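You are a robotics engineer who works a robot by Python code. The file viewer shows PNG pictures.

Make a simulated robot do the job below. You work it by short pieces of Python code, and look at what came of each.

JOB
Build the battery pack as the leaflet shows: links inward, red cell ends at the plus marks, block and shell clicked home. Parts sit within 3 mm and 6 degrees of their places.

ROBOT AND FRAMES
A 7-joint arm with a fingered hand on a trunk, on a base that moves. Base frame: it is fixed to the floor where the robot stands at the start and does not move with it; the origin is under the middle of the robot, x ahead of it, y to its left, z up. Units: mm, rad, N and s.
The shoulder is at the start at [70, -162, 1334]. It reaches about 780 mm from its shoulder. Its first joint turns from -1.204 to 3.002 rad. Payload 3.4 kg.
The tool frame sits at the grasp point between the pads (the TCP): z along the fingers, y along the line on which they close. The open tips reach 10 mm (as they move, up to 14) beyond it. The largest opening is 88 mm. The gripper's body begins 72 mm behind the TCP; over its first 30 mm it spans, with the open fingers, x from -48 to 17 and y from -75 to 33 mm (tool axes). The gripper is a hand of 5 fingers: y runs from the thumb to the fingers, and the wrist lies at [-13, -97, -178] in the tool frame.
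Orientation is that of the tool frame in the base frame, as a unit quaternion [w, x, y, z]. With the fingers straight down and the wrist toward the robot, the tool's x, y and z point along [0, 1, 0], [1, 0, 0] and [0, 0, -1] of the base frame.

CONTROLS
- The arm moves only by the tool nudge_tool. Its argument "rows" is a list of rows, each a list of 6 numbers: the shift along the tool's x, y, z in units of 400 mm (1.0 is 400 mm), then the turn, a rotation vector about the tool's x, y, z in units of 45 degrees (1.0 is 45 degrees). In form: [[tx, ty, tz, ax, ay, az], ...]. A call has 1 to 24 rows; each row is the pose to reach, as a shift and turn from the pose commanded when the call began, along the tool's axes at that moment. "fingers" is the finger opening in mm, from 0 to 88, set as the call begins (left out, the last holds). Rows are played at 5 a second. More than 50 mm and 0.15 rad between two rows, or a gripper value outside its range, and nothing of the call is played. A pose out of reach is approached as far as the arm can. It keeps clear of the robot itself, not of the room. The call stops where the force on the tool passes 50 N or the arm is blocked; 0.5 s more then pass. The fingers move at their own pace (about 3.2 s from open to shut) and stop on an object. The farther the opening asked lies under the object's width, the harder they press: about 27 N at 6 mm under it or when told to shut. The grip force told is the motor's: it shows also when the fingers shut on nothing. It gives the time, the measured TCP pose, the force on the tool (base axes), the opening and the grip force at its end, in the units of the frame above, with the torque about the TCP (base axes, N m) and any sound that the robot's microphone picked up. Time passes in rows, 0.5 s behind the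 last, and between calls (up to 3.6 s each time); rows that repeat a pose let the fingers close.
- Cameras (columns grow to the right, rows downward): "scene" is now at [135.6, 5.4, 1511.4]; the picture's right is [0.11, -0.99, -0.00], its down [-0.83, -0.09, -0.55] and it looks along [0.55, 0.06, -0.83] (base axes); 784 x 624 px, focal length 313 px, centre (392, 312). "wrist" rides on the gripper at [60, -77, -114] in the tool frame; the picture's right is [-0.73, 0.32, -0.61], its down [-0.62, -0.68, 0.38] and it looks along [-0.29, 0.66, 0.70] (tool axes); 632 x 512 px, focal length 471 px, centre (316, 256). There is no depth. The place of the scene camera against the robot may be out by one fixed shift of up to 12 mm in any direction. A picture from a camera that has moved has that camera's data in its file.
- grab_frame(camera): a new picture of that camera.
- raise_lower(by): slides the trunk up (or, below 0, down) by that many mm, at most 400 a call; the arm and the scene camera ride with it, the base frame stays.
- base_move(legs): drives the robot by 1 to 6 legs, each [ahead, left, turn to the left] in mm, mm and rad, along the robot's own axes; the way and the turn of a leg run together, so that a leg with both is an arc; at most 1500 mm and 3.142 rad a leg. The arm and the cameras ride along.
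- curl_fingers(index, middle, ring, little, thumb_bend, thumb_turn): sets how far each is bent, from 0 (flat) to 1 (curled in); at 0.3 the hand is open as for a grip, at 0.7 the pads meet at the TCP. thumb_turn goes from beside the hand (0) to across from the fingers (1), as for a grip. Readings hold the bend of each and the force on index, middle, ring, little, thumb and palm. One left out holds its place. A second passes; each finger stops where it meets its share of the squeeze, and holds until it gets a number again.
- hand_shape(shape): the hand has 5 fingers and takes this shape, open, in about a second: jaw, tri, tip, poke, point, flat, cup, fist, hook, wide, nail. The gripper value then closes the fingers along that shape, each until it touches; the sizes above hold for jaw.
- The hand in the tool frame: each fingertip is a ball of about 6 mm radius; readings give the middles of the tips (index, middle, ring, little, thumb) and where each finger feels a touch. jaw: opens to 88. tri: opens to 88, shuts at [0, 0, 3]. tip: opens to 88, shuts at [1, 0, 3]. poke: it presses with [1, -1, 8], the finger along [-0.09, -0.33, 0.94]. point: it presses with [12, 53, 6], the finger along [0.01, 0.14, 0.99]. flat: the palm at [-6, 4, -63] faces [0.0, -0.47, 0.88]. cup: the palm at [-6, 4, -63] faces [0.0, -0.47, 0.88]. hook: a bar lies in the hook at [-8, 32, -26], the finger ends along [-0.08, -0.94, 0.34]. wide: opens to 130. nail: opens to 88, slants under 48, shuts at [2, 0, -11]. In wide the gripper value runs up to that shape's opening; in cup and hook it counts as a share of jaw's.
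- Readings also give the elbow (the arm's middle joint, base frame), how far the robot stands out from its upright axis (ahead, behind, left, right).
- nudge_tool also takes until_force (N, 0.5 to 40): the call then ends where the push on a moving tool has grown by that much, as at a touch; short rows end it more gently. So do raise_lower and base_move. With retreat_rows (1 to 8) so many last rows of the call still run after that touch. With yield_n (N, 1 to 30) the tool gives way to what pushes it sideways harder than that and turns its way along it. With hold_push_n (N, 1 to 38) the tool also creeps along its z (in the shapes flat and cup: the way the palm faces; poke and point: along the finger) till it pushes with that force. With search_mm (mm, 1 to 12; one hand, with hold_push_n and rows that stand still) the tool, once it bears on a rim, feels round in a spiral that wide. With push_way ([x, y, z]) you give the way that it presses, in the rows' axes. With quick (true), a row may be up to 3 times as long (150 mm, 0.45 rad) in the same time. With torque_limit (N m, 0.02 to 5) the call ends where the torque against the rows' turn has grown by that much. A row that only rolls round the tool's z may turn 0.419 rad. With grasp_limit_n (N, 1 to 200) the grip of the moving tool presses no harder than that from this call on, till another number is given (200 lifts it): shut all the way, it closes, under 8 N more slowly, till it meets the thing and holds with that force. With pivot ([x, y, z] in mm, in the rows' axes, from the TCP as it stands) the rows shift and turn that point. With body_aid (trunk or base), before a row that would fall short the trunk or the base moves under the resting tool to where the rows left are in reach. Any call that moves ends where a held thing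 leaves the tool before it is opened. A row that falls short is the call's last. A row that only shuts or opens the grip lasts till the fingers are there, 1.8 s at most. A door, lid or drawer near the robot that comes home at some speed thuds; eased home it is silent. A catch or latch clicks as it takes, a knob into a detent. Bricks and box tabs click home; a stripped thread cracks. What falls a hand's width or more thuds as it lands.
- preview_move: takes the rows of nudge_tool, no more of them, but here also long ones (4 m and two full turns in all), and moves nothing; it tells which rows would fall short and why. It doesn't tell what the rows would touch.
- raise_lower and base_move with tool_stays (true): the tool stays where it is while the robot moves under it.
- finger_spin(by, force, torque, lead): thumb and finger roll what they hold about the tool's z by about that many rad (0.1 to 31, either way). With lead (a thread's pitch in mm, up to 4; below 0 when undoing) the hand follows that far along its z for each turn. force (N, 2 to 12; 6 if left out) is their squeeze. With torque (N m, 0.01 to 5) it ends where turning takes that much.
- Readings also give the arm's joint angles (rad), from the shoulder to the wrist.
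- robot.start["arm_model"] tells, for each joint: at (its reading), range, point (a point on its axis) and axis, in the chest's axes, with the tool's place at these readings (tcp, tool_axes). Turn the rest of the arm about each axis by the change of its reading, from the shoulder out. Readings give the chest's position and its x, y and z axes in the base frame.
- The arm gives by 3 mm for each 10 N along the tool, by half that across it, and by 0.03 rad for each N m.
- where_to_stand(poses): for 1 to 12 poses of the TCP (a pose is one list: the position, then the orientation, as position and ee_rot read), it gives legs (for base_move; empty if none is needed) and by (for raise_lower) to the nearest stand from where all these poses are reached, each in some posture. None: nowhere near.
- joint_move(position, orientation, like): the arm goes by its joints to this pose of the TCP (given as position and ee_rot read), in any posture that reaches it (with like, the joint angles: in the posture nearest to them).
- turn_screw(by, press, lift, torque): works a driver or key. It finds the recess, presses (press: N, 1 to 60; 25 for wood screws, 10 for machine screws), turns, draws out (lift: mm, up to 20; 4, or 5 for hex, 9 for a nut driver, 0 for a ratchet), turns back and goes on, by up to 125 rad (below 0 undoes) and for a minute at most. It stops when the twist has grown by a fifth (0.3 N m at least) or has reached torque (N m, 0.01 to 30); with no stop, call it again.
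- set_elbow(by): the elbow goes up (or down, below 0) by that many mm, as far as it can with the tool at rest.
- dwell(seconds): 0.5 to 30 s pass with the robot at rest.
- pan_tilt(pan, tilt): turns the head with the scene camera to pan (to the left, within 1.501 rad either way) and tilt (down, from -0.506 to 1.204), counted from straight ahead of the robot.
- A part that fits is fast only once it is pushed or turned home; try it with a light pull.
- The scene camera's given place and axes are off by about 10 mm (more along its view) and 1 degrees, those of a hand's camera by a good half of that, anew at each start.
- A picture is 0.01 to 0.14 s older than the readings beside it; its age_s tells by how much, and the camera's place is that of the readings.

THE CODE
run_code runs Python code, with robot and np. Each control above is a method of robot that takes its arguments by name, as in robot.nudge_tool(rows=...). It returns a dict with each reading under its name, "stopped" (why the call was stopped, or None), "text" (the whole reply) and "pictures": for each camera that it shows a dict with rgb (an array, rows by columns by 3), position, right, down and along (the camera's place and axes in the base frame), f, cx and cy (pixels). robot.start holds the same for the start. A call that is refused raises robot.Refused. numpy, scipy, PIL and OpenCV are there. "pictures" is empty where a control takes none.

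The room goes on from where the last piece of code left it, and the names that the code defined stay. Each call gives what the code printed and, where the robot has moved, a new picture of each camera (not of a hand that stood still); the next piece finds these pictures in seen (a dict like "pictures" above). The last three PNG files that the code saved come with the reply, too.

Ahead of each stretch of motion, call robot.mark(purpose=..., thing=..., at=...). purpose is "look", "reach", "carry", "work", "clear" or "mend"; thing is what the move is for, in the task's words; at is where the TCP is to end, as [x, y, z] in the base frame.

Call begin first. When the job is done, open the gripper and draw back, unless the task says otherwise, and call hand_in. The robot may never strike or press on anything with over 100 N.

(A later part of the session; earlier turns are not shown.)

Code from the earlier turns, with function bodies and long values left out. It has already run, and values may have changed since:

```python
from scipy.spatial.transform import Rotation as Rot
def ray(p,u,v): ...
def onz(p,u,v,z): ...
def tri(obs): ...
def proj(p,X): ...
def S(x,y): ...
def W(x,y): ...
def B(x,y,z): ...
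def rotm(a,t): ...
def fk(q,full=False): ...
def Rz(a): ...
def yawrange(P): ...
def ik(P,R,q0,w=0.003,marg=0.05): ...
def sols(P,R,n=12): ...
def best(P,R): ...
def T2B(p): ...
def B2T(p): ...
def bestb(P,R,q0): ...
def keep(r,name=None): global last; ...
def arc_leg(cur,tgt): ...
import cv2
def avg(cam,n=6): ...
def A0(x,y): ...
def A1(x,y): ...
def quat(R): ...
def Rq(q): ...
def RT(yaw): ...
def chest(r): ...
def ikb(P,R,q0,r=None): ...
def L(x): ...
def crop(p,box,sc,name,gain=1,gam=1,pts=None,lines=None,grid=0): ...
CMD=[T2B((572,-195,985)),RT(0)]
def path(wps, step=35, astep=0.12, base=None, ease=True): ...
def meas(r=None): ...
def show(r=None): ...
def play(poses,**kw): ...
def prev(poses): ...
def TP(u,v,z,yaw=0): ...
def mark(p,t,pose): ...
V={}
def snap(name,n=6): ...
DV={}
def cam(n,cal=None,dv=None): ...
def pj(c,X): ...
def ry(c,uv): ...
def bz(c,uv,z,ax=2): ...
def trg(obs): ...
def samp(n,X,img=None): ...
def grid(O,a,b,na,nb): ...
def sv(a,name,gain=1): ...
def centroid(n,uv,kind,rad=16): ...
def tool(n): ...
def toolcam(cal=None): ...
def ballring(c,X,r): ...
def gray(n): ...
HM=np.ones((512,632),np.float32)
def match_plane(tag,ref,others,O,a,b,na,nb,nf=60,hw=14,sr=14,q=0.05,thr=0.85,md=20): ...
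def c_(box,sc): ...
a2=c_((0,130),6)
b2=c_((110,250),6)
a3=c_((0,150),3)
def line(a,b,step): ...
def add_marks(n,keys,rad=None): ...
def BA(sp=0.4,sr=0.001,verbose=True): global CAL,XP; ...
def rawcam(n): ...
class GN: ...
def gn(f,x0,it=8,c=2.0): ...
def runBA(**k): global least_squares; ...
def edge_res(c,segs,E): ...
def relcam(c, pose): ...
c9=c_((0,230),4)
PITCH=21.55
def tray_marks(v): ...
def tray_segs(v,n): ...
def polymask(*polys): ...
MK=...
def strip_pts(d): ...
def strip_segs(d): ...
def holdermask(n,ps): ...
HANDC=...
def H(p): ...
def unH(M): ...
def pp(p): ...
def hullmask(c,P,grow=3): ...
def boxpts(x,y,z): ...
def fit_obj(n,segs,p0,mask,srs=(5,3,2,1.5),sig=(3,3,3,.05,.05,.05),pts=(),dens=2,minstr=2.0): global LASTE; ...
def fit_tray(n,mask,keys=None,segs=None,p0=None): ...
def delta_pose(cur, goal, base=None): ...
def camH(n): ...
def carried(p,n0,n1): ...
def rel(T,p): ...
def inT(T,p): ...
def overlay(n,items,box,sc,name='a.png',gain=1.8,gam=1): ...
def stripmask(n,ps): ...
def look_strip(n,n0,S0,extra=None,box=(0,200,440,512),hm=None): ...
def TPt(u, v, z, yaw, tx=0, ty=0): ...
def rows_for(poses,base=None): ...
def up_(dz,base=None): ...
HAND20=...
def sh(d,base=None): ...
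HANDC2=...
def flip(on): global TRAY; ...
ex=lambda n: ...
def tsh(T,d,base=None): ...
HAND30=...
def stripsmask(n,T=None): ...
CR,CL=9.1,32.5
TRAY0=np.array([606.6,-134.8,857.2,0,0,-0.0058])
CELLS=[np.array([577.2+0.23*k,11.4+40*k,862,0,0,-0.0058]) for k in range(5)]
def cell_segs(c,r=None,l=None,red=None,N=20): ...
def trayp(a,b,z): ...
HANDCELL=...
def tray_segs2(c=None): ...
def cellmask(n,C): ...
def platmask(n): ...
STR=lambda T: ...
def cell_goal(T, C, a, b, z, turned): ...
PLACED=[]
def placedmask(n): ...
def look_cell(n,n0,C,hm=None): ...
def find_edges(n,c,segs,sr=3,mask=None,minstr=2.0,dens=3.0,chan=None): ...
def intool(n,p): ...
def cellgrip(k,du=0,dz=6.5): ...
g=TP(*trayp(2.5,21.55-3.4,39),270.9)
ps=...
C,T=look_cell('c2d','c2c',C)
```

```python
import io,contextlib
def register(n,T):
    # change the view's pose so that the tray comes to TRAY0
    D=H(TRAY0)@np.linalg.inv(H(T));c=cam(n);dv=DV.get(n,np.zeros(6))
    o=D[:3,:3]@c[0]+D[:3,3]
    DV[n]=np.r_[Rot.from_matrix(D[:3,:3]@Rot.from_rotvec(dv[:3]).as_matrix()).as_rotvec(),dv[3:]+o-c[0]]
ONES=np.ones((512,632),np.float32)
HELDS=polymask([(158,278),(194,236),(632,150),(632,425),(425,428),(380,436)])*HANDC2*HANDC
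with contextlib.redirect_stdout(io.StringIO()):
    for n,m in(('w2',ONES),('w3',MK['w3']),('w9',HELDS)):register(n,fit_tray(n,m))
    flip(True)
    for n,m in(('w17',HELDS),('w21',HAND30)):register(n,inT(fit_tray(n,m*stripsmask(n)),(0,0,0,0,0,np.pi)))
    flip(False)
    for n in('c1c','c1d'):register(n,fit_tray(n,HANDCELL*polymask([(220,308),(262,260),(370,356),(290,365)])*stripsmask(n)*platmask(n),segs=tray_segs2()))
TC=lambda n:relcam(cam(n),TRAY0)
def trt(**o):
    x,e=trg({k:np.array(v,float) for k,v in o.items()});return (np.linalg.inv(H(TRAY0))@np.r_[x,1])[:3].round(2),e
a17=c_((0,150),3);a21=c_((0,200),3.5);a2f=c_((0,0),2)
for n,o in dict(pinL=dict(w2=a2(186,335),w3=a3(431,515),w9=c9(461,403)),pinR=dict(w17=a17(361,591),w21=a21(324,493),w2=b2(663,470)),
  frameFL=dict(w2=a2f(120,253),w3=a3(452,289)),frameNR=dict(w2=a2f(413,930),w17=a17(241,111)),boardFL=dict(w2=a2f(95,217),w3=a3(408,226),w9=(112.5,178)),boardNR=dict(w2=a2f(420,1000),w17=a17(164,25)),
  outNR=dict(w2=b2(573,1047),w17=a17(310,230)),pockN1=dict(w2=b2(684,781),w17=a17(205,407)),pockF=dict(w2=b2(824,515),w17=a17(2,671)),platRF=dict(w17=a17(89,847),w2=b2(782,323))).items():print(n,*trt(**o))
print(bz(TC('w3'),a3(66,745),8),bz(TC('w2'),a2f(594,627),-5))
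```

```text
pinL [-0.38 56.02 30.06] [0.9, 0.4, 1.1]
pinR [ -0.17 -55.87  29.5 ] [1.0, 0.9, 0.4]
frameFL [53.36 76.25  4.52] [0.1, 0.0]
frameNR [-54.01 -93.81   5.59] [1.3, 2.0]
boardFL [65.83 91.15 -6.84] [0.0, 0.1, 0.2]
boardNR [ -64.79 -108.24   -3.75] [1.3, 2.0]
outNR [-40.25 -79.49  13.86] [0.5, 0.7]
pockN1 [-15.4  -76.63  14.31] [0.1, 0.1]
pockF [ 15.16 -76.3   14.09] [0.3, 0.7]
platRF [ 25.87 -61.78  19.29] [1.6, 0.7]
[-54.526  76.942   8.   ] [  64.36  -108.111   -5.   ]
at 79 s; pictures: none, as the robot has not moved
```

```python
def rect(a0,a1,b0,b1,z): return [((a0,b0,z),(a1,b0,z)),((a1,b0,z),(a1,b1,z)),((a1,b1,z),(a0,b1,z)),((a0,b1,z),(a0,b0,z))]
JP=np.array([[-65,65,-108.3,91.3,-5],[-54,54,-94,76.5,5],[-44.5,44.5,-84,66.5,5],[-40.25,40.25,-79.5,62.2,13.5],[-26,26,52.6,61.6,18.45],[-26,26,-61.7,-52.6,18.45],[-15.3,15.3,-76.5,-61.7,13.5]])
def jig_all(J): return sum([rect(*r) for r in J],[])
def hidden(o,P,boxes):
    P=np.atleast_2d(P);d=o-P;hid=np.zeros(len(P),bool)
    for b in boxes:
        lo=np.array(b[0::2])+0.05;hi=np.array(b[1::2])-0.05
        with np.errstate(divide='ignore',invalid='ignore'):
            t0=(lo-P)/d;t1=(hi-P)/d
        tn=np.minimum(t0,t1).max(1);tf=np.maximum(t0,t1).min(1)
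        hid|=(tf>np.maximum(tn,0.008))
    return hid
def occl(strips=True):
    B=[(-54,54,-94,76.5,-5,4.5),(-40.2,-37.1,-79.5,62.2,0,13.5),(37.1,40.2,-79.5,62.2,0,13.5),(-40,40,52.6,62.2,0,13.5),(-40,40,-79.5,-52.6,0,13.4),(-26,26,52.6,61.6,0,18.45),(-26,26,-61.7,-52.6,0,18.45),(-3,3,53,59,18,30),(-3,3,-59,-53,18,30)]
    if strips:B+=[(33.9,36.9,-52,52,0,17.8),(-37,-34.1,-52,52,0,17.8)]
    return B+[(-32.5,32.5,(3-i)*PITCH-8.5,(3-i)*PITCH+8.5,0,17) for i in (PLACED if strips==2 else [])]+(XOCC if strips==2 else [])
XOCC=[]
def split(S,ln=6):
    out=[]
    for i,g in enumerate(S):
        a,b=np.array(g[0],float),np.array(g[1],float);n=max(1,int(np.linalg.norm(b-a)/ln))
        out+=[(i,(a+(b-a)*k/n,a+(b-a)*(k+1)/n)+tuple(g[2:])) for k in range(n)]
    return out
def visible(c,S,boxes,ln=6):
    sp=split(S,ln);h=hidden(c[0],np.array([g[0] for i,g in sp]),boxes)|hidden(c[0],np.array([g[1] for i,g in sp]),boxes)
    return [x for x,k in zip(sp,h) if not k]
HAND88=polymask([(328,240),(345,205),(385,185),(470,152),(632,152),(632,512),(232,512),(240,465),(275,418),(345,385),(365,340),(385,295),(355,272)])
HELDC=HANDCELL*polymask([(220,308),(258,260),(268,262),(370,356),(290,365)])
VM={'w2':HAND88,'w3':HM*MK['w3'],'w9':HELDS,'w17':HELDS,'w21':HAND30,'c1c':HELDC,'c1d':HELDC}
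x=JP.ravel().copy()
for sr in(3,2,1.5):
    Es={}
    for n in VM:
        vs=visible(TC(n),jig_all(x.reshape(-1,5)),occl(n not in('w2','w3','w9')))
        Es[n]=[(vs[i][0],u) for i,u in find_edges(n,TC(n),[g for _,g in vs],sr,VM[n],minstr=3)]
    o=gn(lambda x:np.concatenate([edge_res(TC(n),jig_all(x.reshape(-1,5)),Es[n])/0.4 for n in VM]+[(x-JP.ravel())/0.5]),x,c=1);x=o.x
JP=x.reshape(-1,5);print(JP.round(2))
for n in VM:print(n,len(Es[n]),np.median(np.abs(edge_res(TC(n),jig_all(JP),Es[n]))).round(2))
overlay('c1c',[(TRAY0,[g for _,g in visible(TC('c1c'),jig_all(JP),occl())])],(0,130,440,512),3)
```

```text
[[ -64.95   64.17 -107.92   91.03   -3.65]
 [ -54.2    53.29  -93.72   76.66    5.13]
 [ -44.74   44.    -83.51   67.05    5.89]
 [ -40.12   39.7   -79.78   63.23   13.9 ]
 [ -25.77   25.98   52.6    62.41   18.29]
 [ -25.97   25.62  -62.27  -52.62   18.42]
 [ -15.73   15.25  -77.03  -61.86   13.67]]
w2 833 0.19
w3 577 0.22
w9 502 0.22
w17 469 0.16
w21 482 0.23
c1c 596 0.21
c1d 599 0.11
at 79 s; pictures: a.png
```

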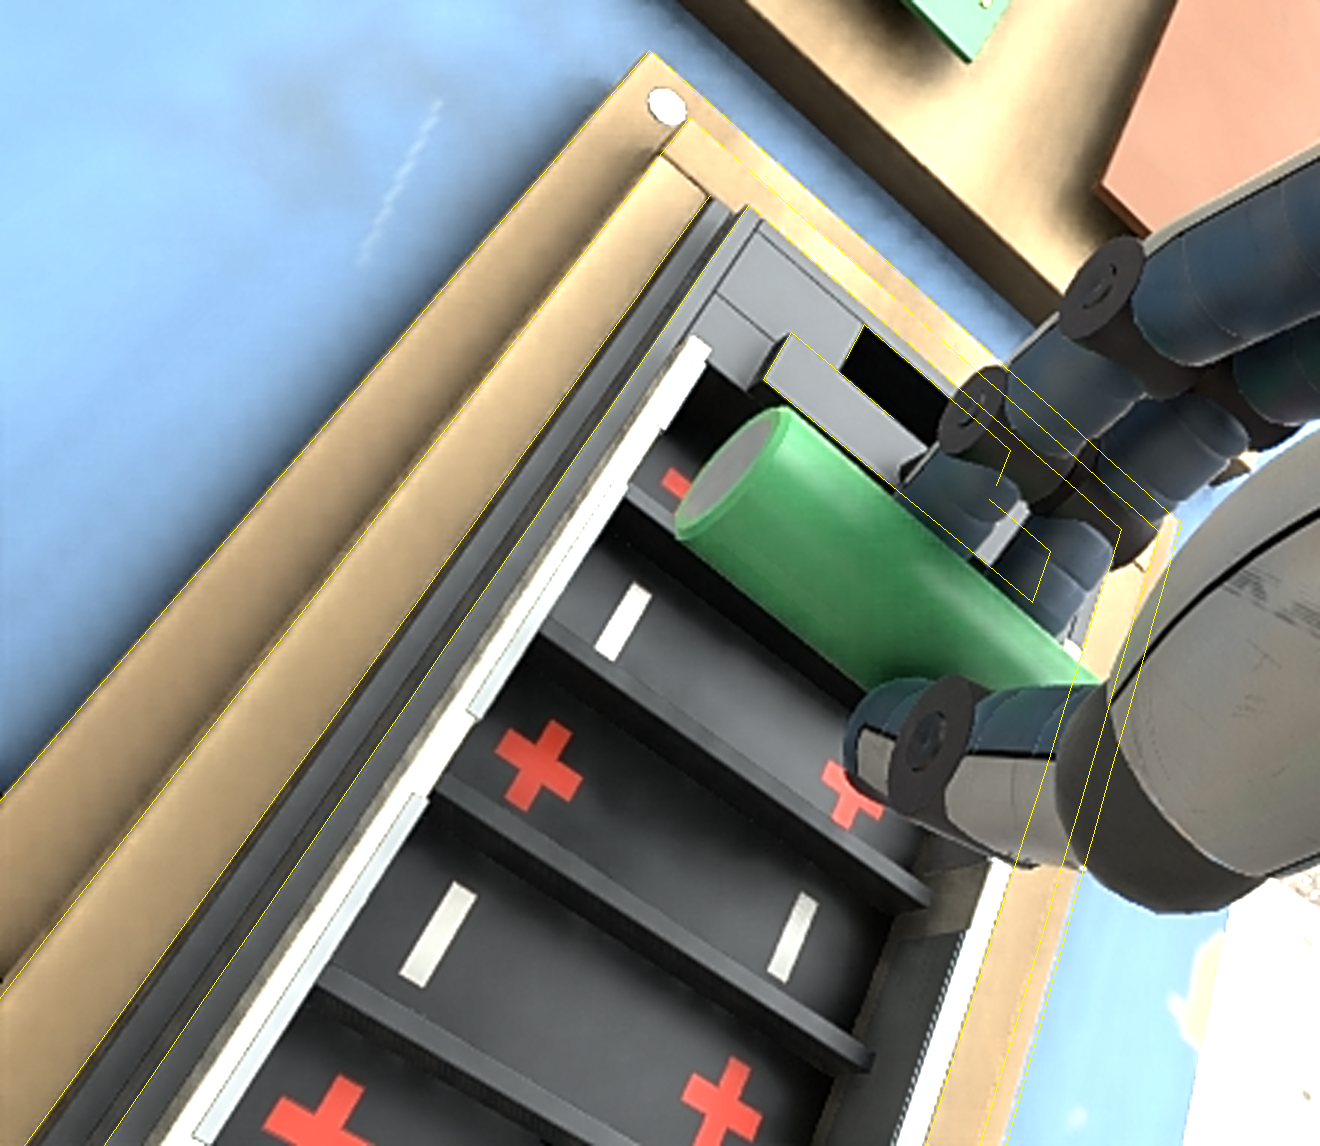

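```python
def coarse(n,segs,p0,mask,rng_=(3,3,3),st=0.5):
    c=relcam(cam(n),p0);img=cv2.GaussianBlur(np.asarray(V[n]['rgb'],np.float32),(0,0),1.0)
    gx=cv2.Sobel(img,cv2.CV_32F,1,0)/8;gy=cv2.Sobel(img,cv2.CV_32F,0,1)/8
    sp=[g for _,g in split(segs,3)];A=np.array([g[0] for g in sp]);B=np.array([g[1] for g in sp]);P=(A+B)/2
    u=pj(c,P);t=pj(c,B)-pj(c,A);t/=np.linalg.norm(t,axis=1)[:,None]
    ok=(u[:,0]>15)&(u[:,0]<617)&(u[:,1]>15)&(u[:,1]<497)
    ok[ok]&=mask[u[ok,1].astype(int),u[ok,0].astype(int)]>0.5
    P,t=P[ok],t[ok]
    D=np.array(np.meshgrid(*[np.arange(-r_,r_+.01,st) for r_ in rng_])).reshape(3,-1).T
    U=pj(c,P[None]+D[:,None]);xi=np.clip(U[...,0].astype(int),0,631);yi=np.clip(U[...,1].astype(int),0,511)
    g=np.linalg.norm(-t[None,:,1:]*gx[yi,xi]+t[None,:,:1]*gy[yi,xi],axis=2)
    sc=np.sqrt(np.minimum(g,25)).mean(1);return inT(p0,np.r_[D[sc.argmax()],0,0,0])
def jig_segs(c): return [g for _,g in visible(c,jig_all(JP)+tray_segs2()[:8],occl(2))]
def fit_jig(n,mask):
    sg=jig_segs(TC(n));p=coarse(n,sg,TRAY0,mask)
    return fit_obj(n,sg,p,mask,(2,1.5),(2,2,2,.003,.003,.003),dens=3)
def look_cell(n,n0,C,hm=None,new=True):
    hm=HANDCELL if hm is None else hm
    if new:snap(n,8)
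    C0=carried(C,n0,n);C=fit_obj(n,cell_segs,C0,hm)
    T=fit_jig(n,hm*cellmask(n,C));print('tray',pp(T),'cell',pp(rel(T,C)),'slip',pp(rel(C0,C)),'in tool',intool(n,C)[:3].round(1))
    print('ends',[(H(rel(T,C))@np.r_[x,0,0,1])[:3].round(2) for x in(CL,-CL)],'tool',(np.linalg.inv(H(T))@np.r_[tool(n)[0],1])[:3].round(1),'cmd',(np.linalg.inv(H(TRAY0))@np.r_[B2T(CMD[0]),1])[:3].round(1))
    overlay(n,[(C,cell_segs),(T,jig_segs)]+STR(T),(0,140,440,512),3.2);return C,T
C,T=look_cell('c2d','c2d',C,new=False)
```

```text
fit n 138 med 0.14 rms 0.29 sd [0.057 0.15  0.208 0.048 0.003 0.002]
  fit n 871 med 0.22 rms 0.7 sd [0.012 0.025 0.033 0.    0.001 0.   ]
tray [ 606.39 -136.14  857.17    0.33   -0.6    -0.37] cell [ -2.1   23.68  29.22  -1.23  -0.61 177.53] slip [ 0.   -0.    0.   -0.32 -0.01 -0.  ] in tool [-3.  -3.2  8.4]
ends [array([-34.57,  25.08,  29.56]), array([30.37, 22.28, 28.88])] tool [ 1.  20.6 37.6] cmd [ 2.5 18.1 39. ]
at 79 s; pictures: a.png
```

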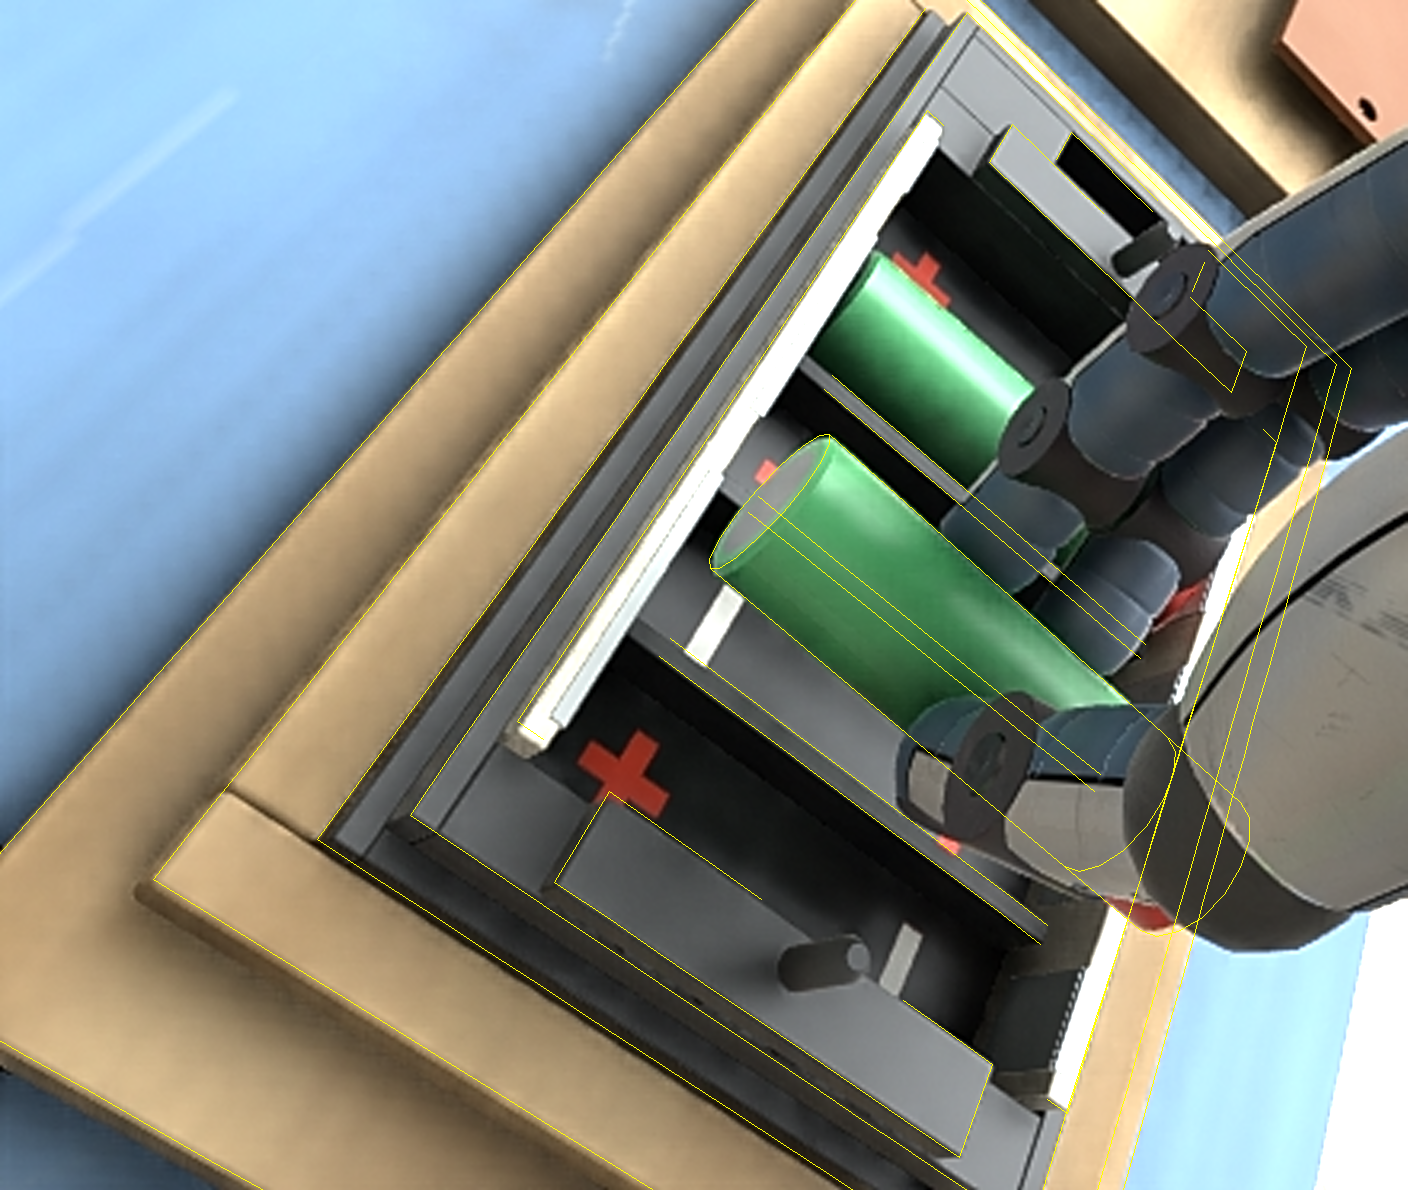

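```python
T[3:5]=0
g=delta_pose(C,cell_goal(T,C,-0.6,22.2,28.3,True));r=play([g,g])
```

```text
t 80.1 stopped None | TCP [ 608.  -114.5  893.9] cmd [ 611.2 -117.8  895.2] yaw -86.5 z [ 0.002 -0.    -1.   ] | F [ 0.2 -0.1  0.3] M [ 0.01 -0.    0.02] | w 9.7 10.3 [3.6, 5.1, 0.1, 0.0, 9.0, 0.1]
  q [1.503, 0.452, -2.562, 1.831, -2.044, 1.279, 0.023] tips [[7.2, 7.8, 3.8], [-9.3, 7.5, 2.8], [-21.1, -3.7, -54.7], [-31.4, -3.6, -58.8], [-1.7, -16.5, 3.0]] chest [ 226.8  118.  1334.7]
   touch [[7.7, 4.5, 5.2], [-8.2, 4.0, 4.1], None, None, [-1.0, -12.3, 4.4]]
   joints allow a turn about the tool's z of [6.109, -0.873]
at 80 s; pictures: scene, wrist
```

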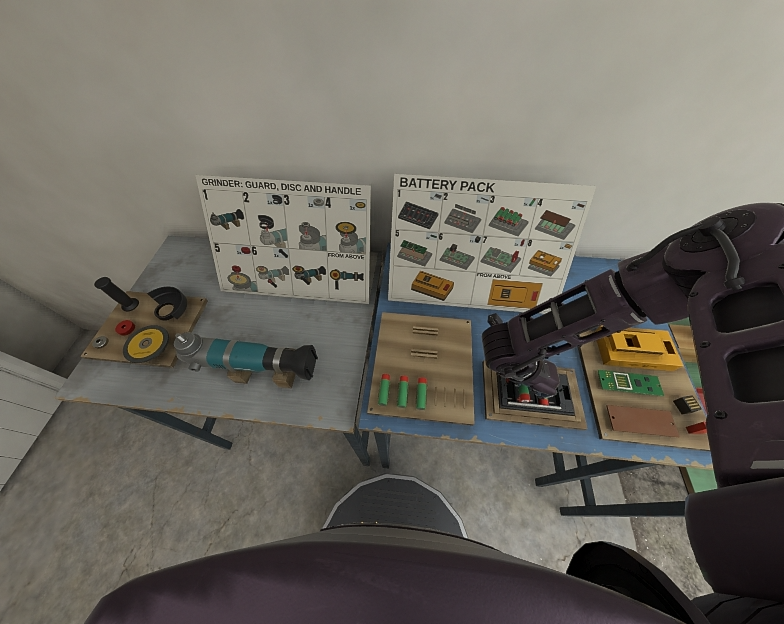

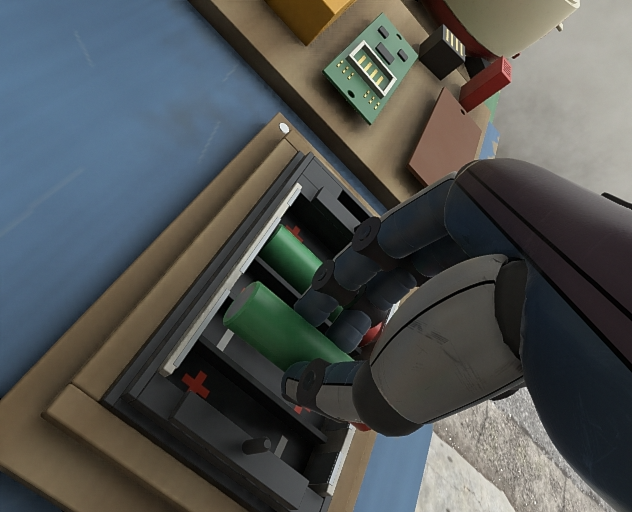

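```python
def fit_jig(n,mask):
    sg=jig_segs(TC(n));p=coarse(n,sg,TRAY0,mask)
    return fit_obj(n,sg,p,mask,(2,1.5),(2,2,2,.0004,.0004,.001),dens=3)
C,T=look_cell('c2e','c2d',C)
```

```text
fit n 133 med 0.15 rms 0.33 sd [0.062 0.169 0.231 0.048 0.003 0.002]
  fit n 838 med 0.24 rms 0.7 sd [0.012 0.023 0.039 0.    0.001 0.   ]
tray [ 606.86 -135.71  858.44    0.3    -0.35   -0.28] cell [  -1.89   21.75   27.57   -1.38   -1.69 -178.75] slip [ 0.97 -0.25 -0.19 -0.38 -1.36  1.22] in tool [-4.  -3.5  8.6]
ends [array([-34.37,  21.05,  28.53]), array([30.59, 22.46, 26.61])] tool [ 2.3 18.6 36.2] cmd [ 4.5 17.1 38. ]
at 80 s; pictures: a.png
```

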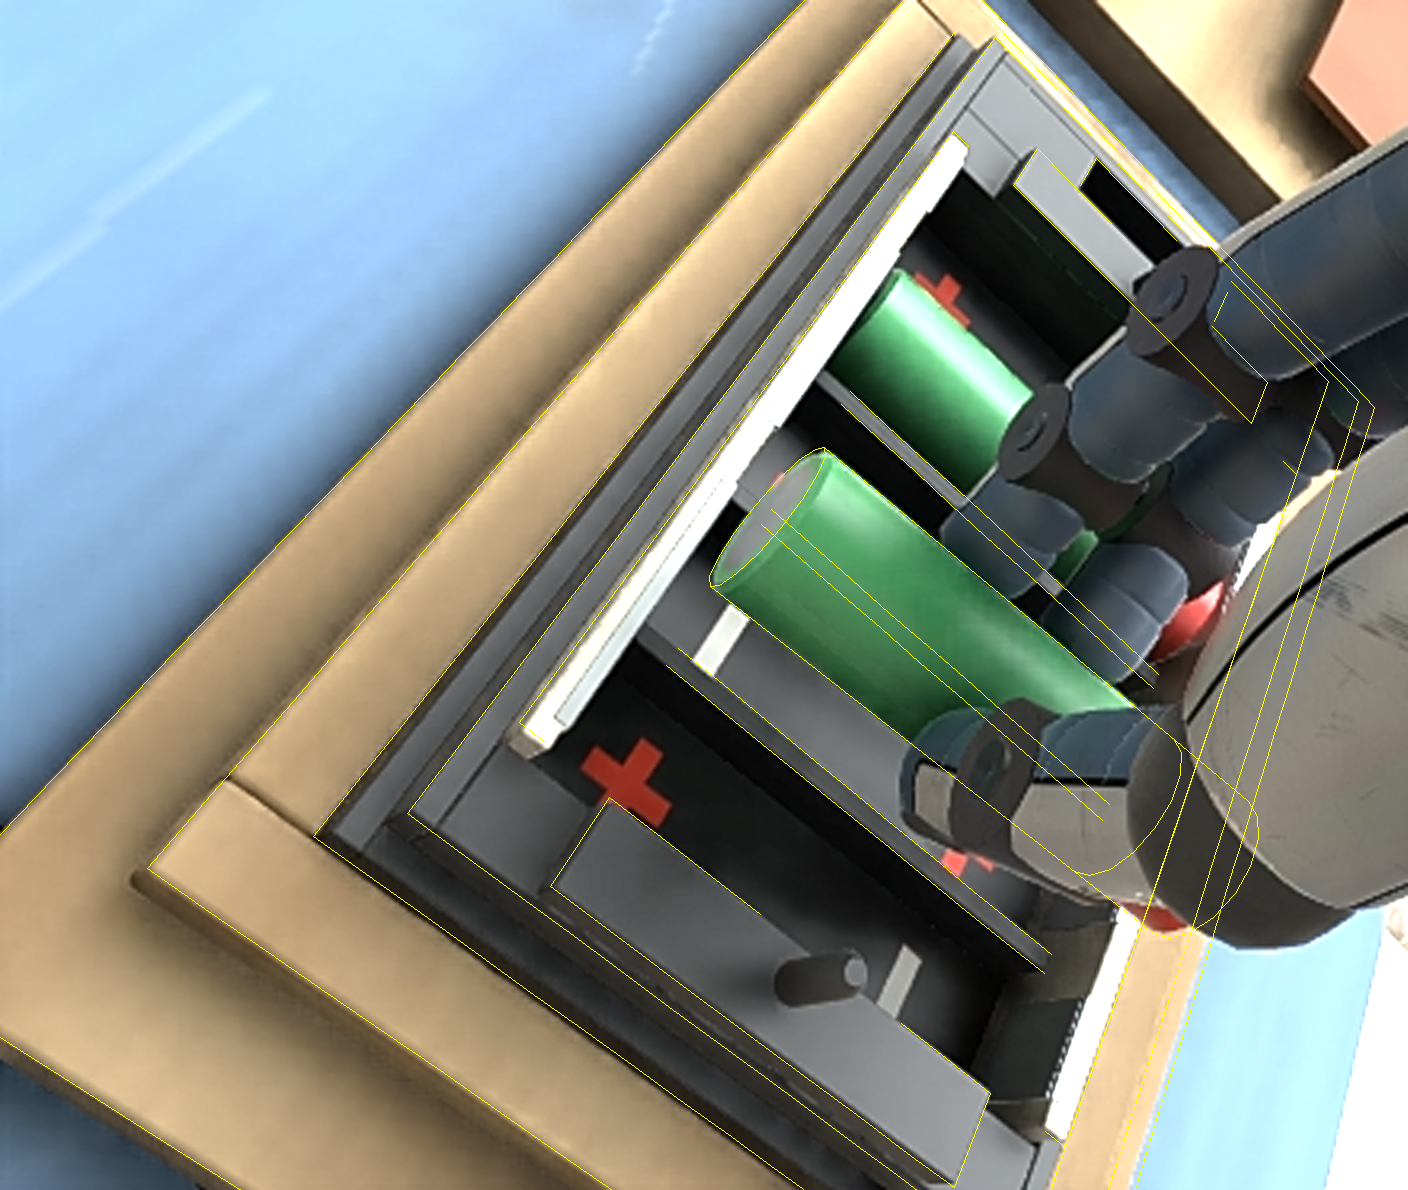

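```python
g=delta_pose(C,cell_goal(T,C,-0.9,21.6,27.4,True))
r=play([g]+[up_(-d,g) for d in(1.5,3,4.5)],until_force=2.0)
```

```text
t 81.3 stopped None | TCP [ 610.8 -118.7  889.8] cmd [ 611.8 -118.1  890.7] yaw -87.8 z [ 0.031  0.005 -1.   ] | F [0.8 0.2 0. ] M [ 0.01 -0.    0.  ] | w 9.7 9.9 [3.6, 5.0, 0.0, 0.0, 8.9, 0.0]
  q [1.489, 0.459, -2.562, 1.826, -2.068, 1.276, 0.061] tips [[7.2, 7.8, 3.8], [-9.3, 7.5, 2.8], [-21.1, -3.7, -54.7], [-31.4, -3.6, -58.8], [-1.7, -16.5, 3.0]] chest [ 226.9  118.2 1334.7]
   touch [[6.9, 4.4, 5.2], [-7.9, 2.8, 4.0], None, None, [-0.8, -11.9, 4.0]]
   joints allow a turn about the tool's z of [5.934, -0.873]
at 81 s; pictures: scene, wrist
```

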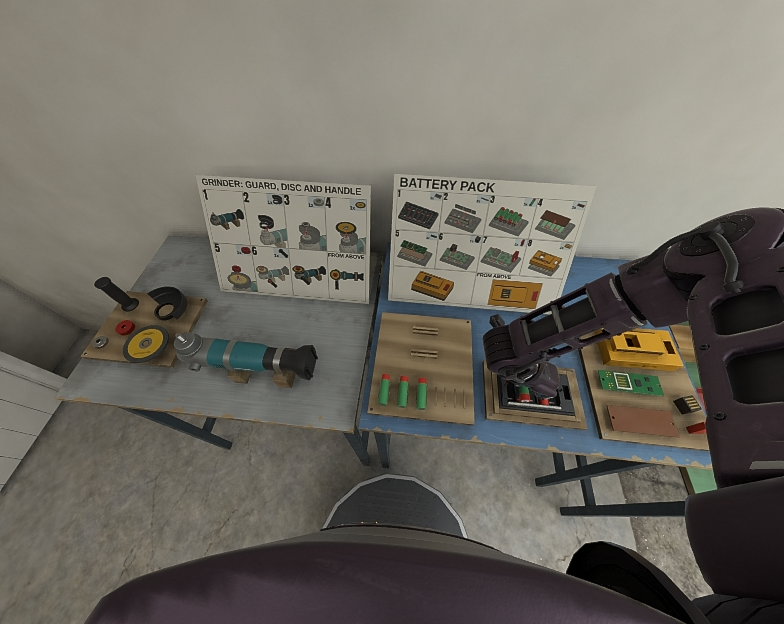

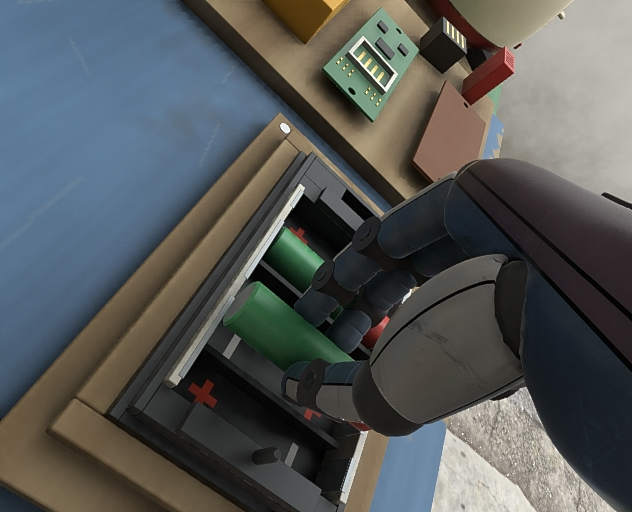

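```python
C,T=look_cell('c2f','c2e',C)
```

```text
fit n 130 med 0.15 rms 0.31 sd [0.062 0.169 0.233 0.048 0.003 0.002]
  fit n 834 med 0.23 rms 0.68 sd [0.011 0.023 0.042 0.    0.001 0.   ]
tray [ 606.64 -135.54  857.87    0.32   -0.25   -0.34] cell [   0.08   19.93   24.09   -1.52   -0.05 -179.96] slip [-0.11 -0.34  0.43  0.04 -0.07 -0.08] in tool [-3.8 -3.8  8.1]
ends [array([-32.42,  19.91,  24.12]), array([32.58, 19.95, 24.06])] tool [ 3.9 16.3 32.3] cmd [ 5.1 16.8 33.5]
at 81 s; pictures: a.png
```

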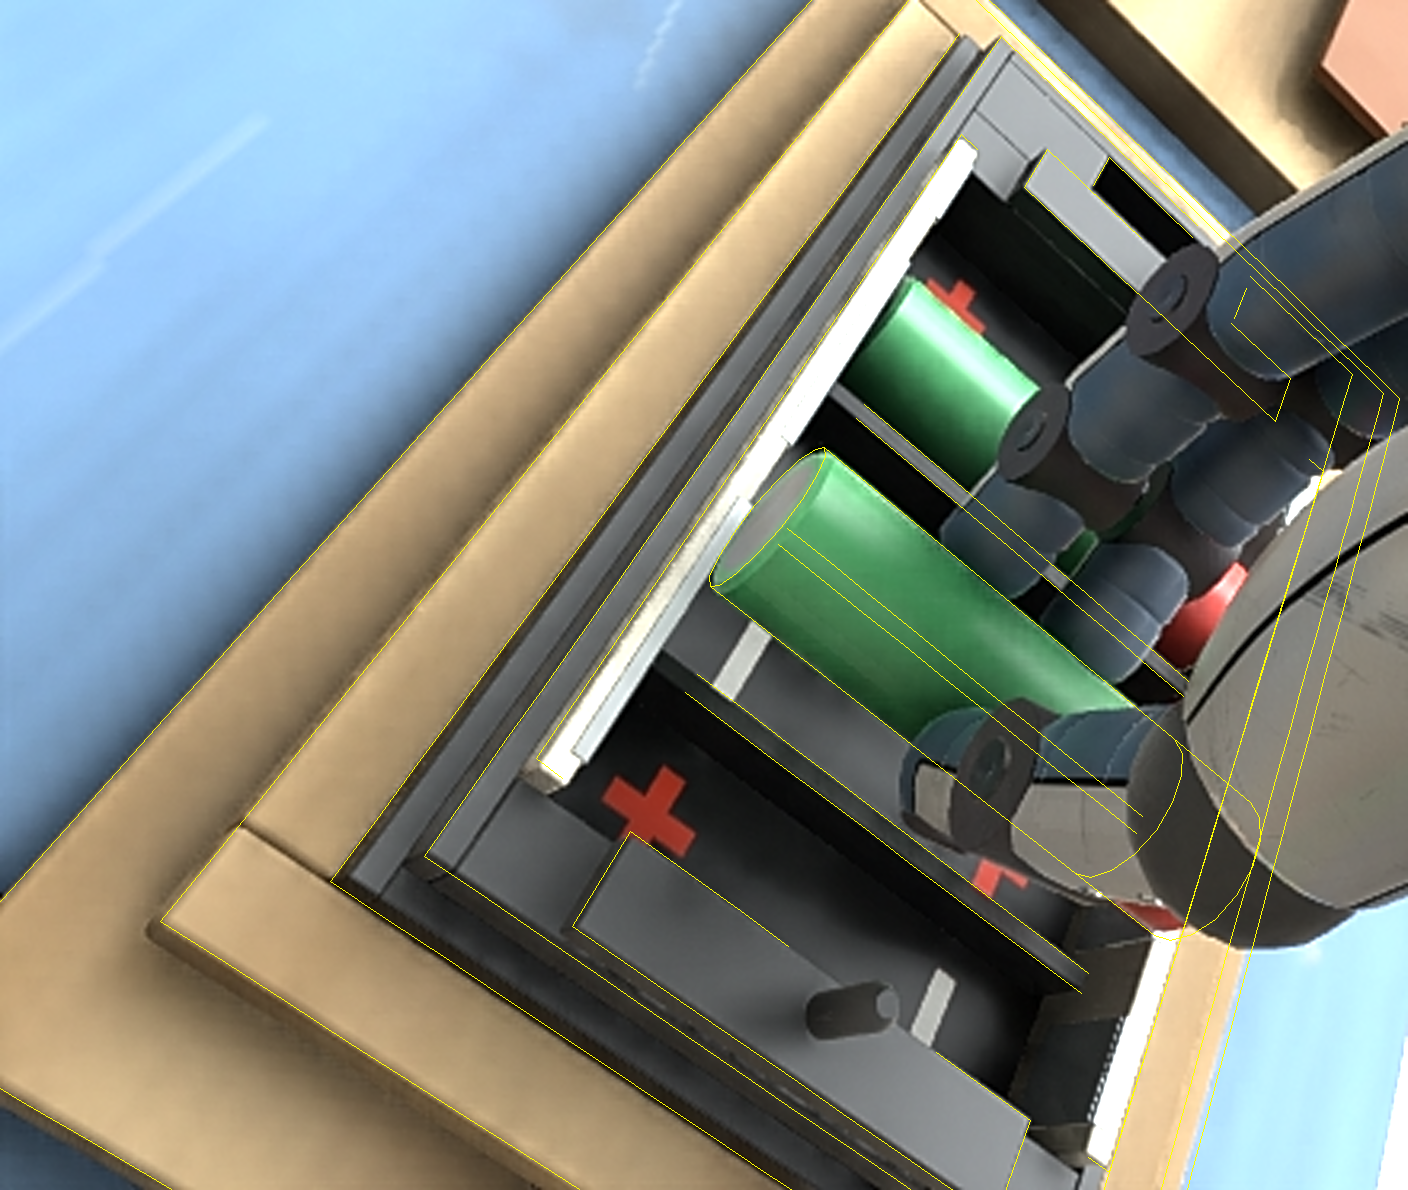

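```python
g=tsh(T,(-0.4,1.6,0))
r=play([up_(-d,g) for d in(3,6.5,9.5,11.5,13)],until_force=2.5)
snap('c2g',1)
if B2T(CMD[0])[2]<880:
    mark('clear','cell',up_(20))
    play([up_(0.5),up_(0.8),up_(1.2),up_(8),up_(20)],fingers=20)
    PLACED.append(2)
    def cellgrip(k,du=0,dz=5.3): return TP(*(CELLS[k][:3]+[du,-0.3-0.0058*du,dz]),90.7)
    g=cellgrip(2,13)
    ps=path([TP(607,-102,910,255),TP(597,-10,915,180),TP(591,85,902,100),up_(22,g)],step=35,astep=0.146,ease=False)+[up_(15,g)];print(len(ps))
    mark('reach','cell',g);r=play(ps,fingers=25)
```

```text
t 82.5 stopped None | TCP [ 609.7 -114.6  877.4] cmd [ 611.4 -116.5  877.7] yaw -87.9 z [ 0.031  0.005 -1.   ] | F [-0.5 -0.3 -0.6] M [-0.   -0.01  0.03] | w 9.7 10.2 [3.8, 5.3, 0.0, 0.0, 9.1, 0.0]
  q [1.45, 0.443, -2.559, 1.785, -2.08, 1.265, 0.068] tips [[7.2, 7.8, 3.8], [-9.3, 7.5, 2.8], [-21.1, -3.7, -54.7], [-31.4, -3.6, -58.8], [-1.7, -16.5, 3.0]] chest [ 226.9  118.2 1334.7]
   touch [[6.9, 4.9, 4.7], [-9.2, 4.0, 4.2], None, None, [-1.0, -12.4, 4.4]]
   joints allow a turn about the tool's z of [5.934, -0.873]
t 84.7 stopped None | TCP [ 610.  -114.9  898.2] cmd [ 611.4 -116.5  897.7] yaw -87.8 z [ 0.031  0.005 -1.   ] | F [-0.   0.5  0.6] M [-0.02  0.04 -0.01] | w 19.8 0.1 [0.0, 0.1, 0.0, 0.0, 0.0, 0.0]
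  q [1.508, 0.468, -2.553, 1.852, -2.061, 1.293, 0.061] tips [[7.0, 15.7, 2.9], [-8.3, 16.3, 2.1], [-20.9, -5.7, -46.4], [-29.9, -7.0, -51.7], [-0.4, -17.2, 2.9]] chest [ 226.8  118.3 1334.7]
   joints allow a turn about the tool's z of [5.934, -0.873]
23
t 89.8 stopped None | TCP [589.4  92.6 881.7] cmd [590.7  91.  882.3] yaw 90.4 z [ 0.002  0.002 -1.   ] | F [ 0.4 -0.6  0. ] M [-0.   -0.04  0.02] | w 23.9 0.0 [0.0, 0.0, 0.0, 0.1, 0.0, 0.0]
  q [1.452, 0.407, -2.52, 1.737, -1.079, -0.021, 2.241] tips [[6.3, 18.7, 3.3], [-8.1, 17.7, 3.3], [-20.9, -5.7, -46.4], [-29.9, -7.0, -51.7], [0.1, -18.6, 2.6]] chest [ 226.9  118.4 1335.1]
   joints allow a turn about the tool's z of [0.0, -4.712]
at 90 s; pictures: scene, wrist
```

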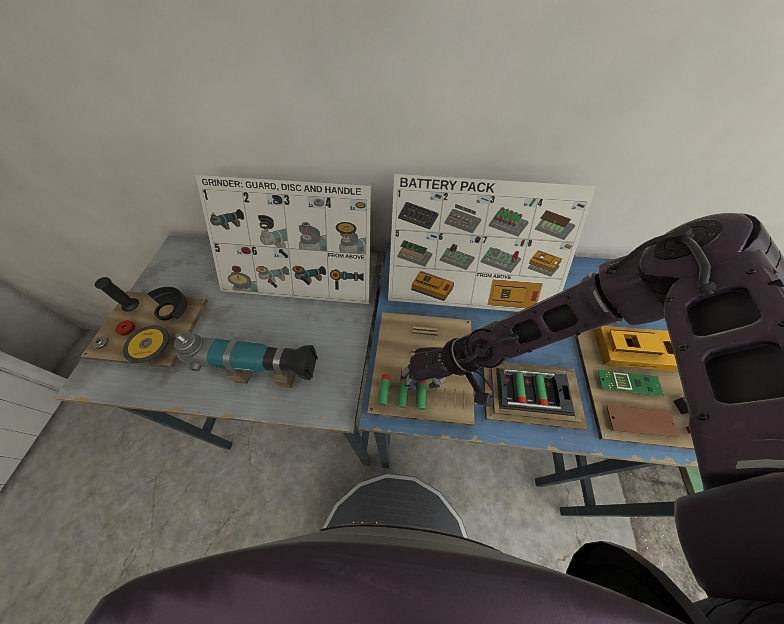

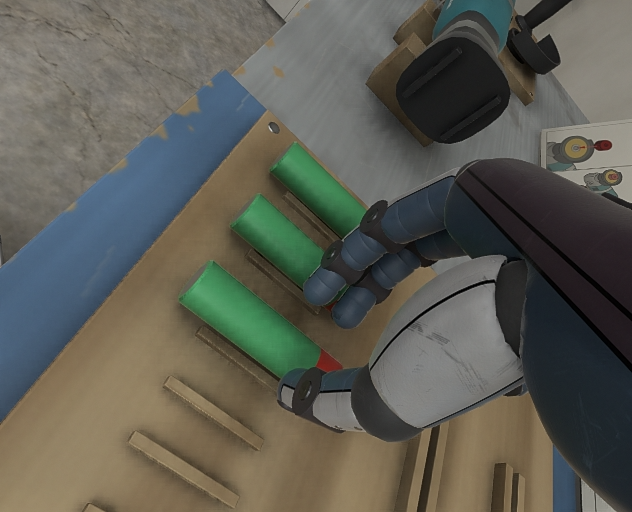

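```python
snap('c3a',6);C=fit_obj('c3a',cell_segs,CELLS[2],HAND20*HAND30,sig=(2,1,.3,.01,.002,.005));print(pp(C),pp(intool('c3a',C)),tool('c3a')[0])
overlay('c3a',[(C,cell_segs)],(100,200,440,512),3,gain=1.2)
SC=avg('scene');crop(SC,(470,345,600,440),8,'b.png',gain=1.4)
```

```text
fit n 172 med 0.08 rms 0.34 sd [0.045 0.129 0.204 0.01  0.003 0.002]
[578.85  93.92 859.06   0.    -0.45  -0.61] [  10.6     1.51   22.72  179.81    0.35 -179.01] [589.424  92.405 881.788]
at 90 s; pictures: a.png, b.png
```

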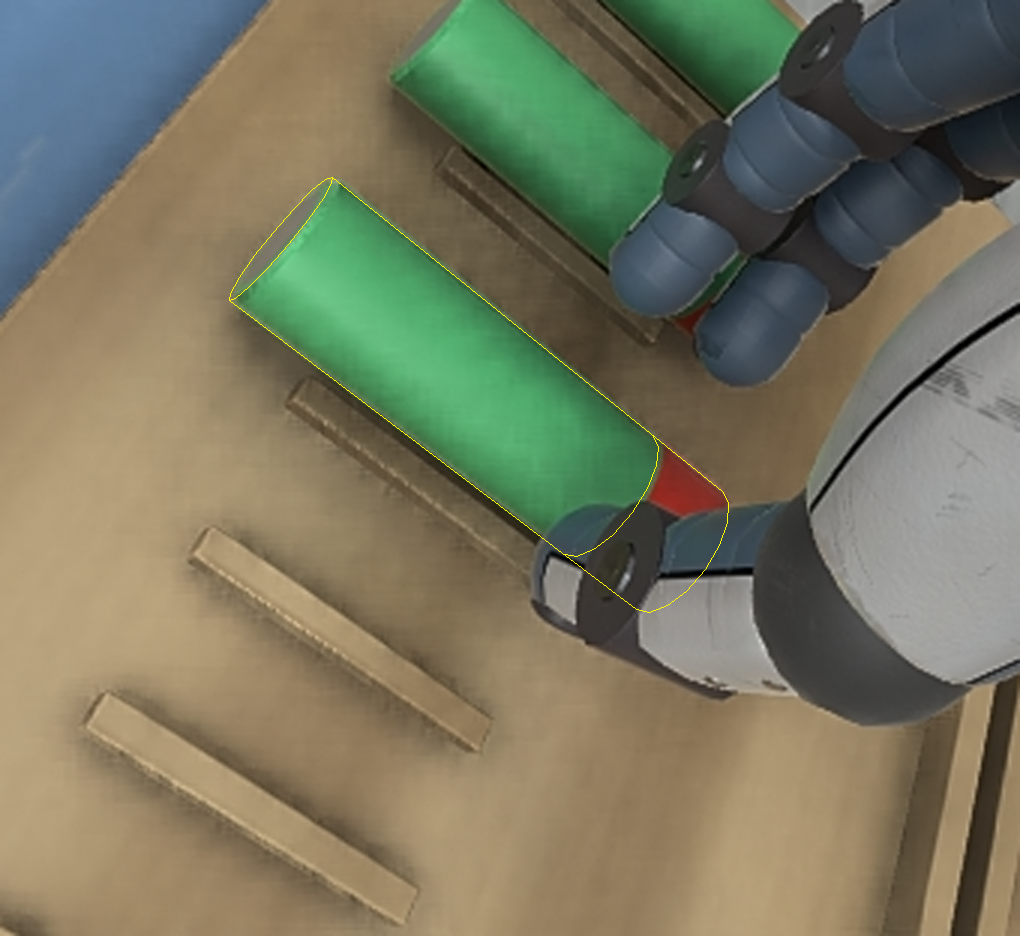

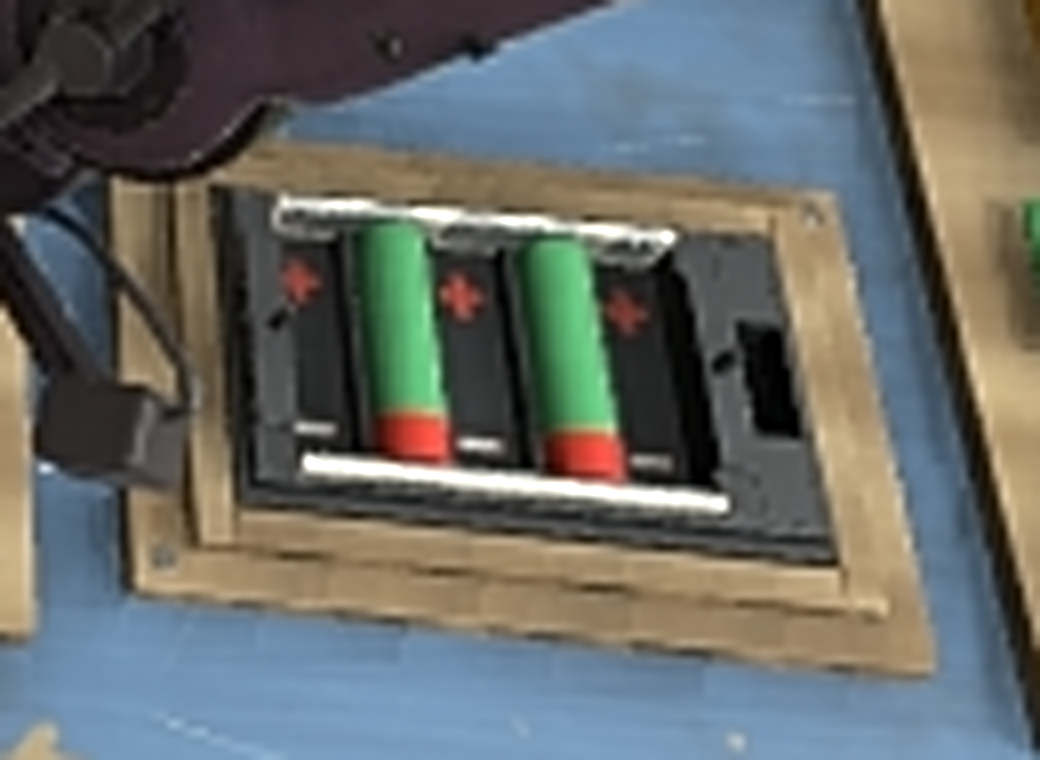

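```python
g=sh((0.5,0,0),g)
play([up_(9,g),up_(4,g),g])
r=play([g]*3,fingers=0,grasp_limit_n=10)
snap('c3b',4);C=fit_obj('c3b',cell_segs,CELLS[2],HANDCELL);ct=intool('c3b',C);print(pp(ct))
if r['grip_width']>9:
    g=TP(*trayp(ct[0],-43.1+2.3,37),90.7)
    ps=[up_(5)]+path([up_(22),TP(596,55,910,90.7),TP(615,-150,912,90.7),up_(4,g)],base=up_(5),step=35)+[g];print(len(ps))
    mark('carry','cell',g);r=play(ps)
```

```text
t 90.8 stopped None | TCP [590.9  91.4 869. ] cmd [591.2  91.  867.3] yaw 90.5 z [ 0.002  0.002 -1.   ] | F [-0.2 -0.6  0.4] M [ 0.01 -0.03 -0.01] | w 23.9 0.1 [0.0, 0.0, 0.1, 0.0, 0.1, 0.0]
  q [1.389, 0.426, -2.471, 1.686, -1.096, 0.014, 2.211] tips [[6.3, 18.7, 3.3], [-8.1, 17.7, 3.3], [-20.9, -5.7, -46.4], [-29.9, -7.0, -51.7], [0.1, -18.6, 2.6]] chest [ 226.8  118.3 1335.1]
   joints allow a turn about the tool's z of [0.0, -4.712]
t 92.4 stopped None | TCP [591.1  91.5 869.2] cmd [591.2  91.  867.3] yaw 90.4 z [ 0.002  0.002 -1.   ] | F [0.5 0.2 0.6] M [-0.01 -0.01 -0.01] | w 11.7 9.6 [5.1, 4.0, 0.0, 0.1, 9.0, 0.0]
  q [1.391, 0.424, -2.473, 1.688, -1.094, 0.012, 2.213] tips [[8.1, 11.6, 4.1], [-7.4, 12.8, 3.0], [-21.0, -5.8, -51.7], [-30.2, -7.0, -57.4], [0.4, -12.4, 1.6]] chest [ 226.8  118.6 1335.1]
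   mean force [-0.01, 0.02, 0.19]
   touch [[8.7, 9.1, 5.2], [-7.4, 8.7, 3.8], None, None, [-0.1, -8.2, 3.5]]
   joints allow a turn about the tool's z of [0.0, -4.712]
  fit n 147 med 0.07 rms 0.33 sd [0.046 0.113 0.161 0.021 0.003 0.002]
[  11.72    0.65    7.89 -177.64    0.88  179.6 ]
12
t 95.2 stopped None | TCP [ 617.  -174.8  894.4] cmd [ 618.1 -175.7  894.2] yaw 90.5 z [ 0.003  0.004 -1.   ] | F [-0.4  0.4 -1.8] M [-0.03  0.01  0.  ] | w 11.7 9.8 [4.9, 3.8, 0.0, 0.0, 8.8, 0.1]
  q [1.147, 1.082, -1.944, 1.347, -0.71, 0.806, 1.227] tips [[8.1, 11.6, 4.1], [-7.4, 12.2, 2.9], [-21.0, -3.4, -54.5], [-32.4, -4.2, -58.8], [0.9, -11.6, 1.7]] chest [ 227.3  117.1 1333.6]
   touch [[8.6, 8.4, 5.2], [-6.4, 7.8, 3.8], None, None, [-0.5, -8.2, 3.6]]
   joints allow a turn about the tool's z of [3.316, -4.014]
at 95 s; pictures: scene, wrist
```

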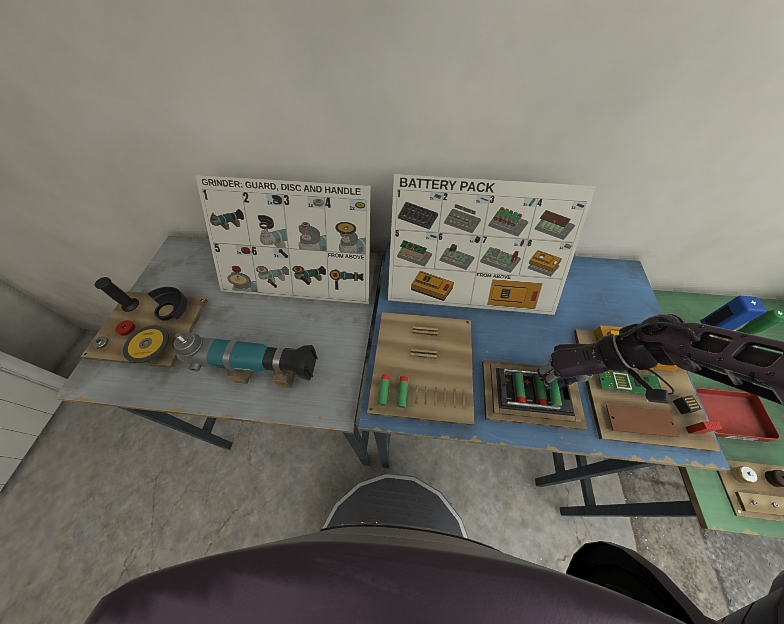

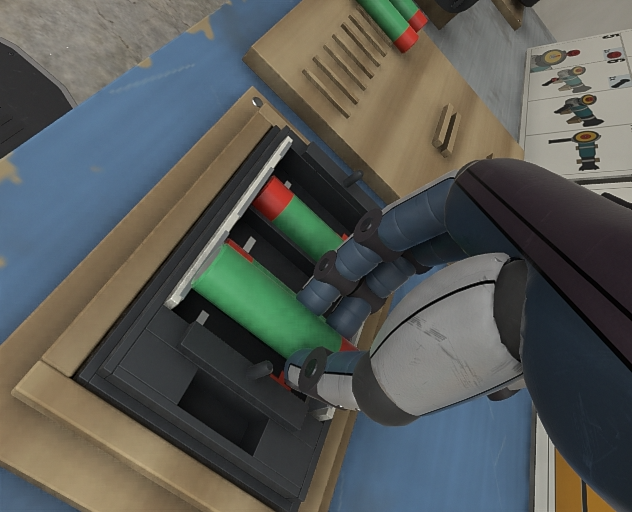

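```python
C,T=look_cell('c3c','c3b',C)
```

```text
fit n 144 med 0.06 rms 0.25 sd [0.051 0.117 0.185 0.026 0.003 0.002]
  fit n 903 med 0.3 rms 0.61 sd [0.011 0.017 0.031 0.    0.001 0.   ]
tray [ 605.4  -136.99  858.62   -0.34   -0.35   -0.46] cell [ -2.45 -38.94  28.76  -0.13  -0.1    0.88] slip [-0.86 -0.45  0.93 -3.1   0.44 -0.37] in tool [12.6  0.2  7. ]
ends [array([ 30.04, -38.45,  28.82]), array([-34.95, -39.44,  28.71])] tool [ 10.2 -39.   35.7] cmd [ 11.7 -40.8  37. ]
at 95 s; pictures: a.png
```

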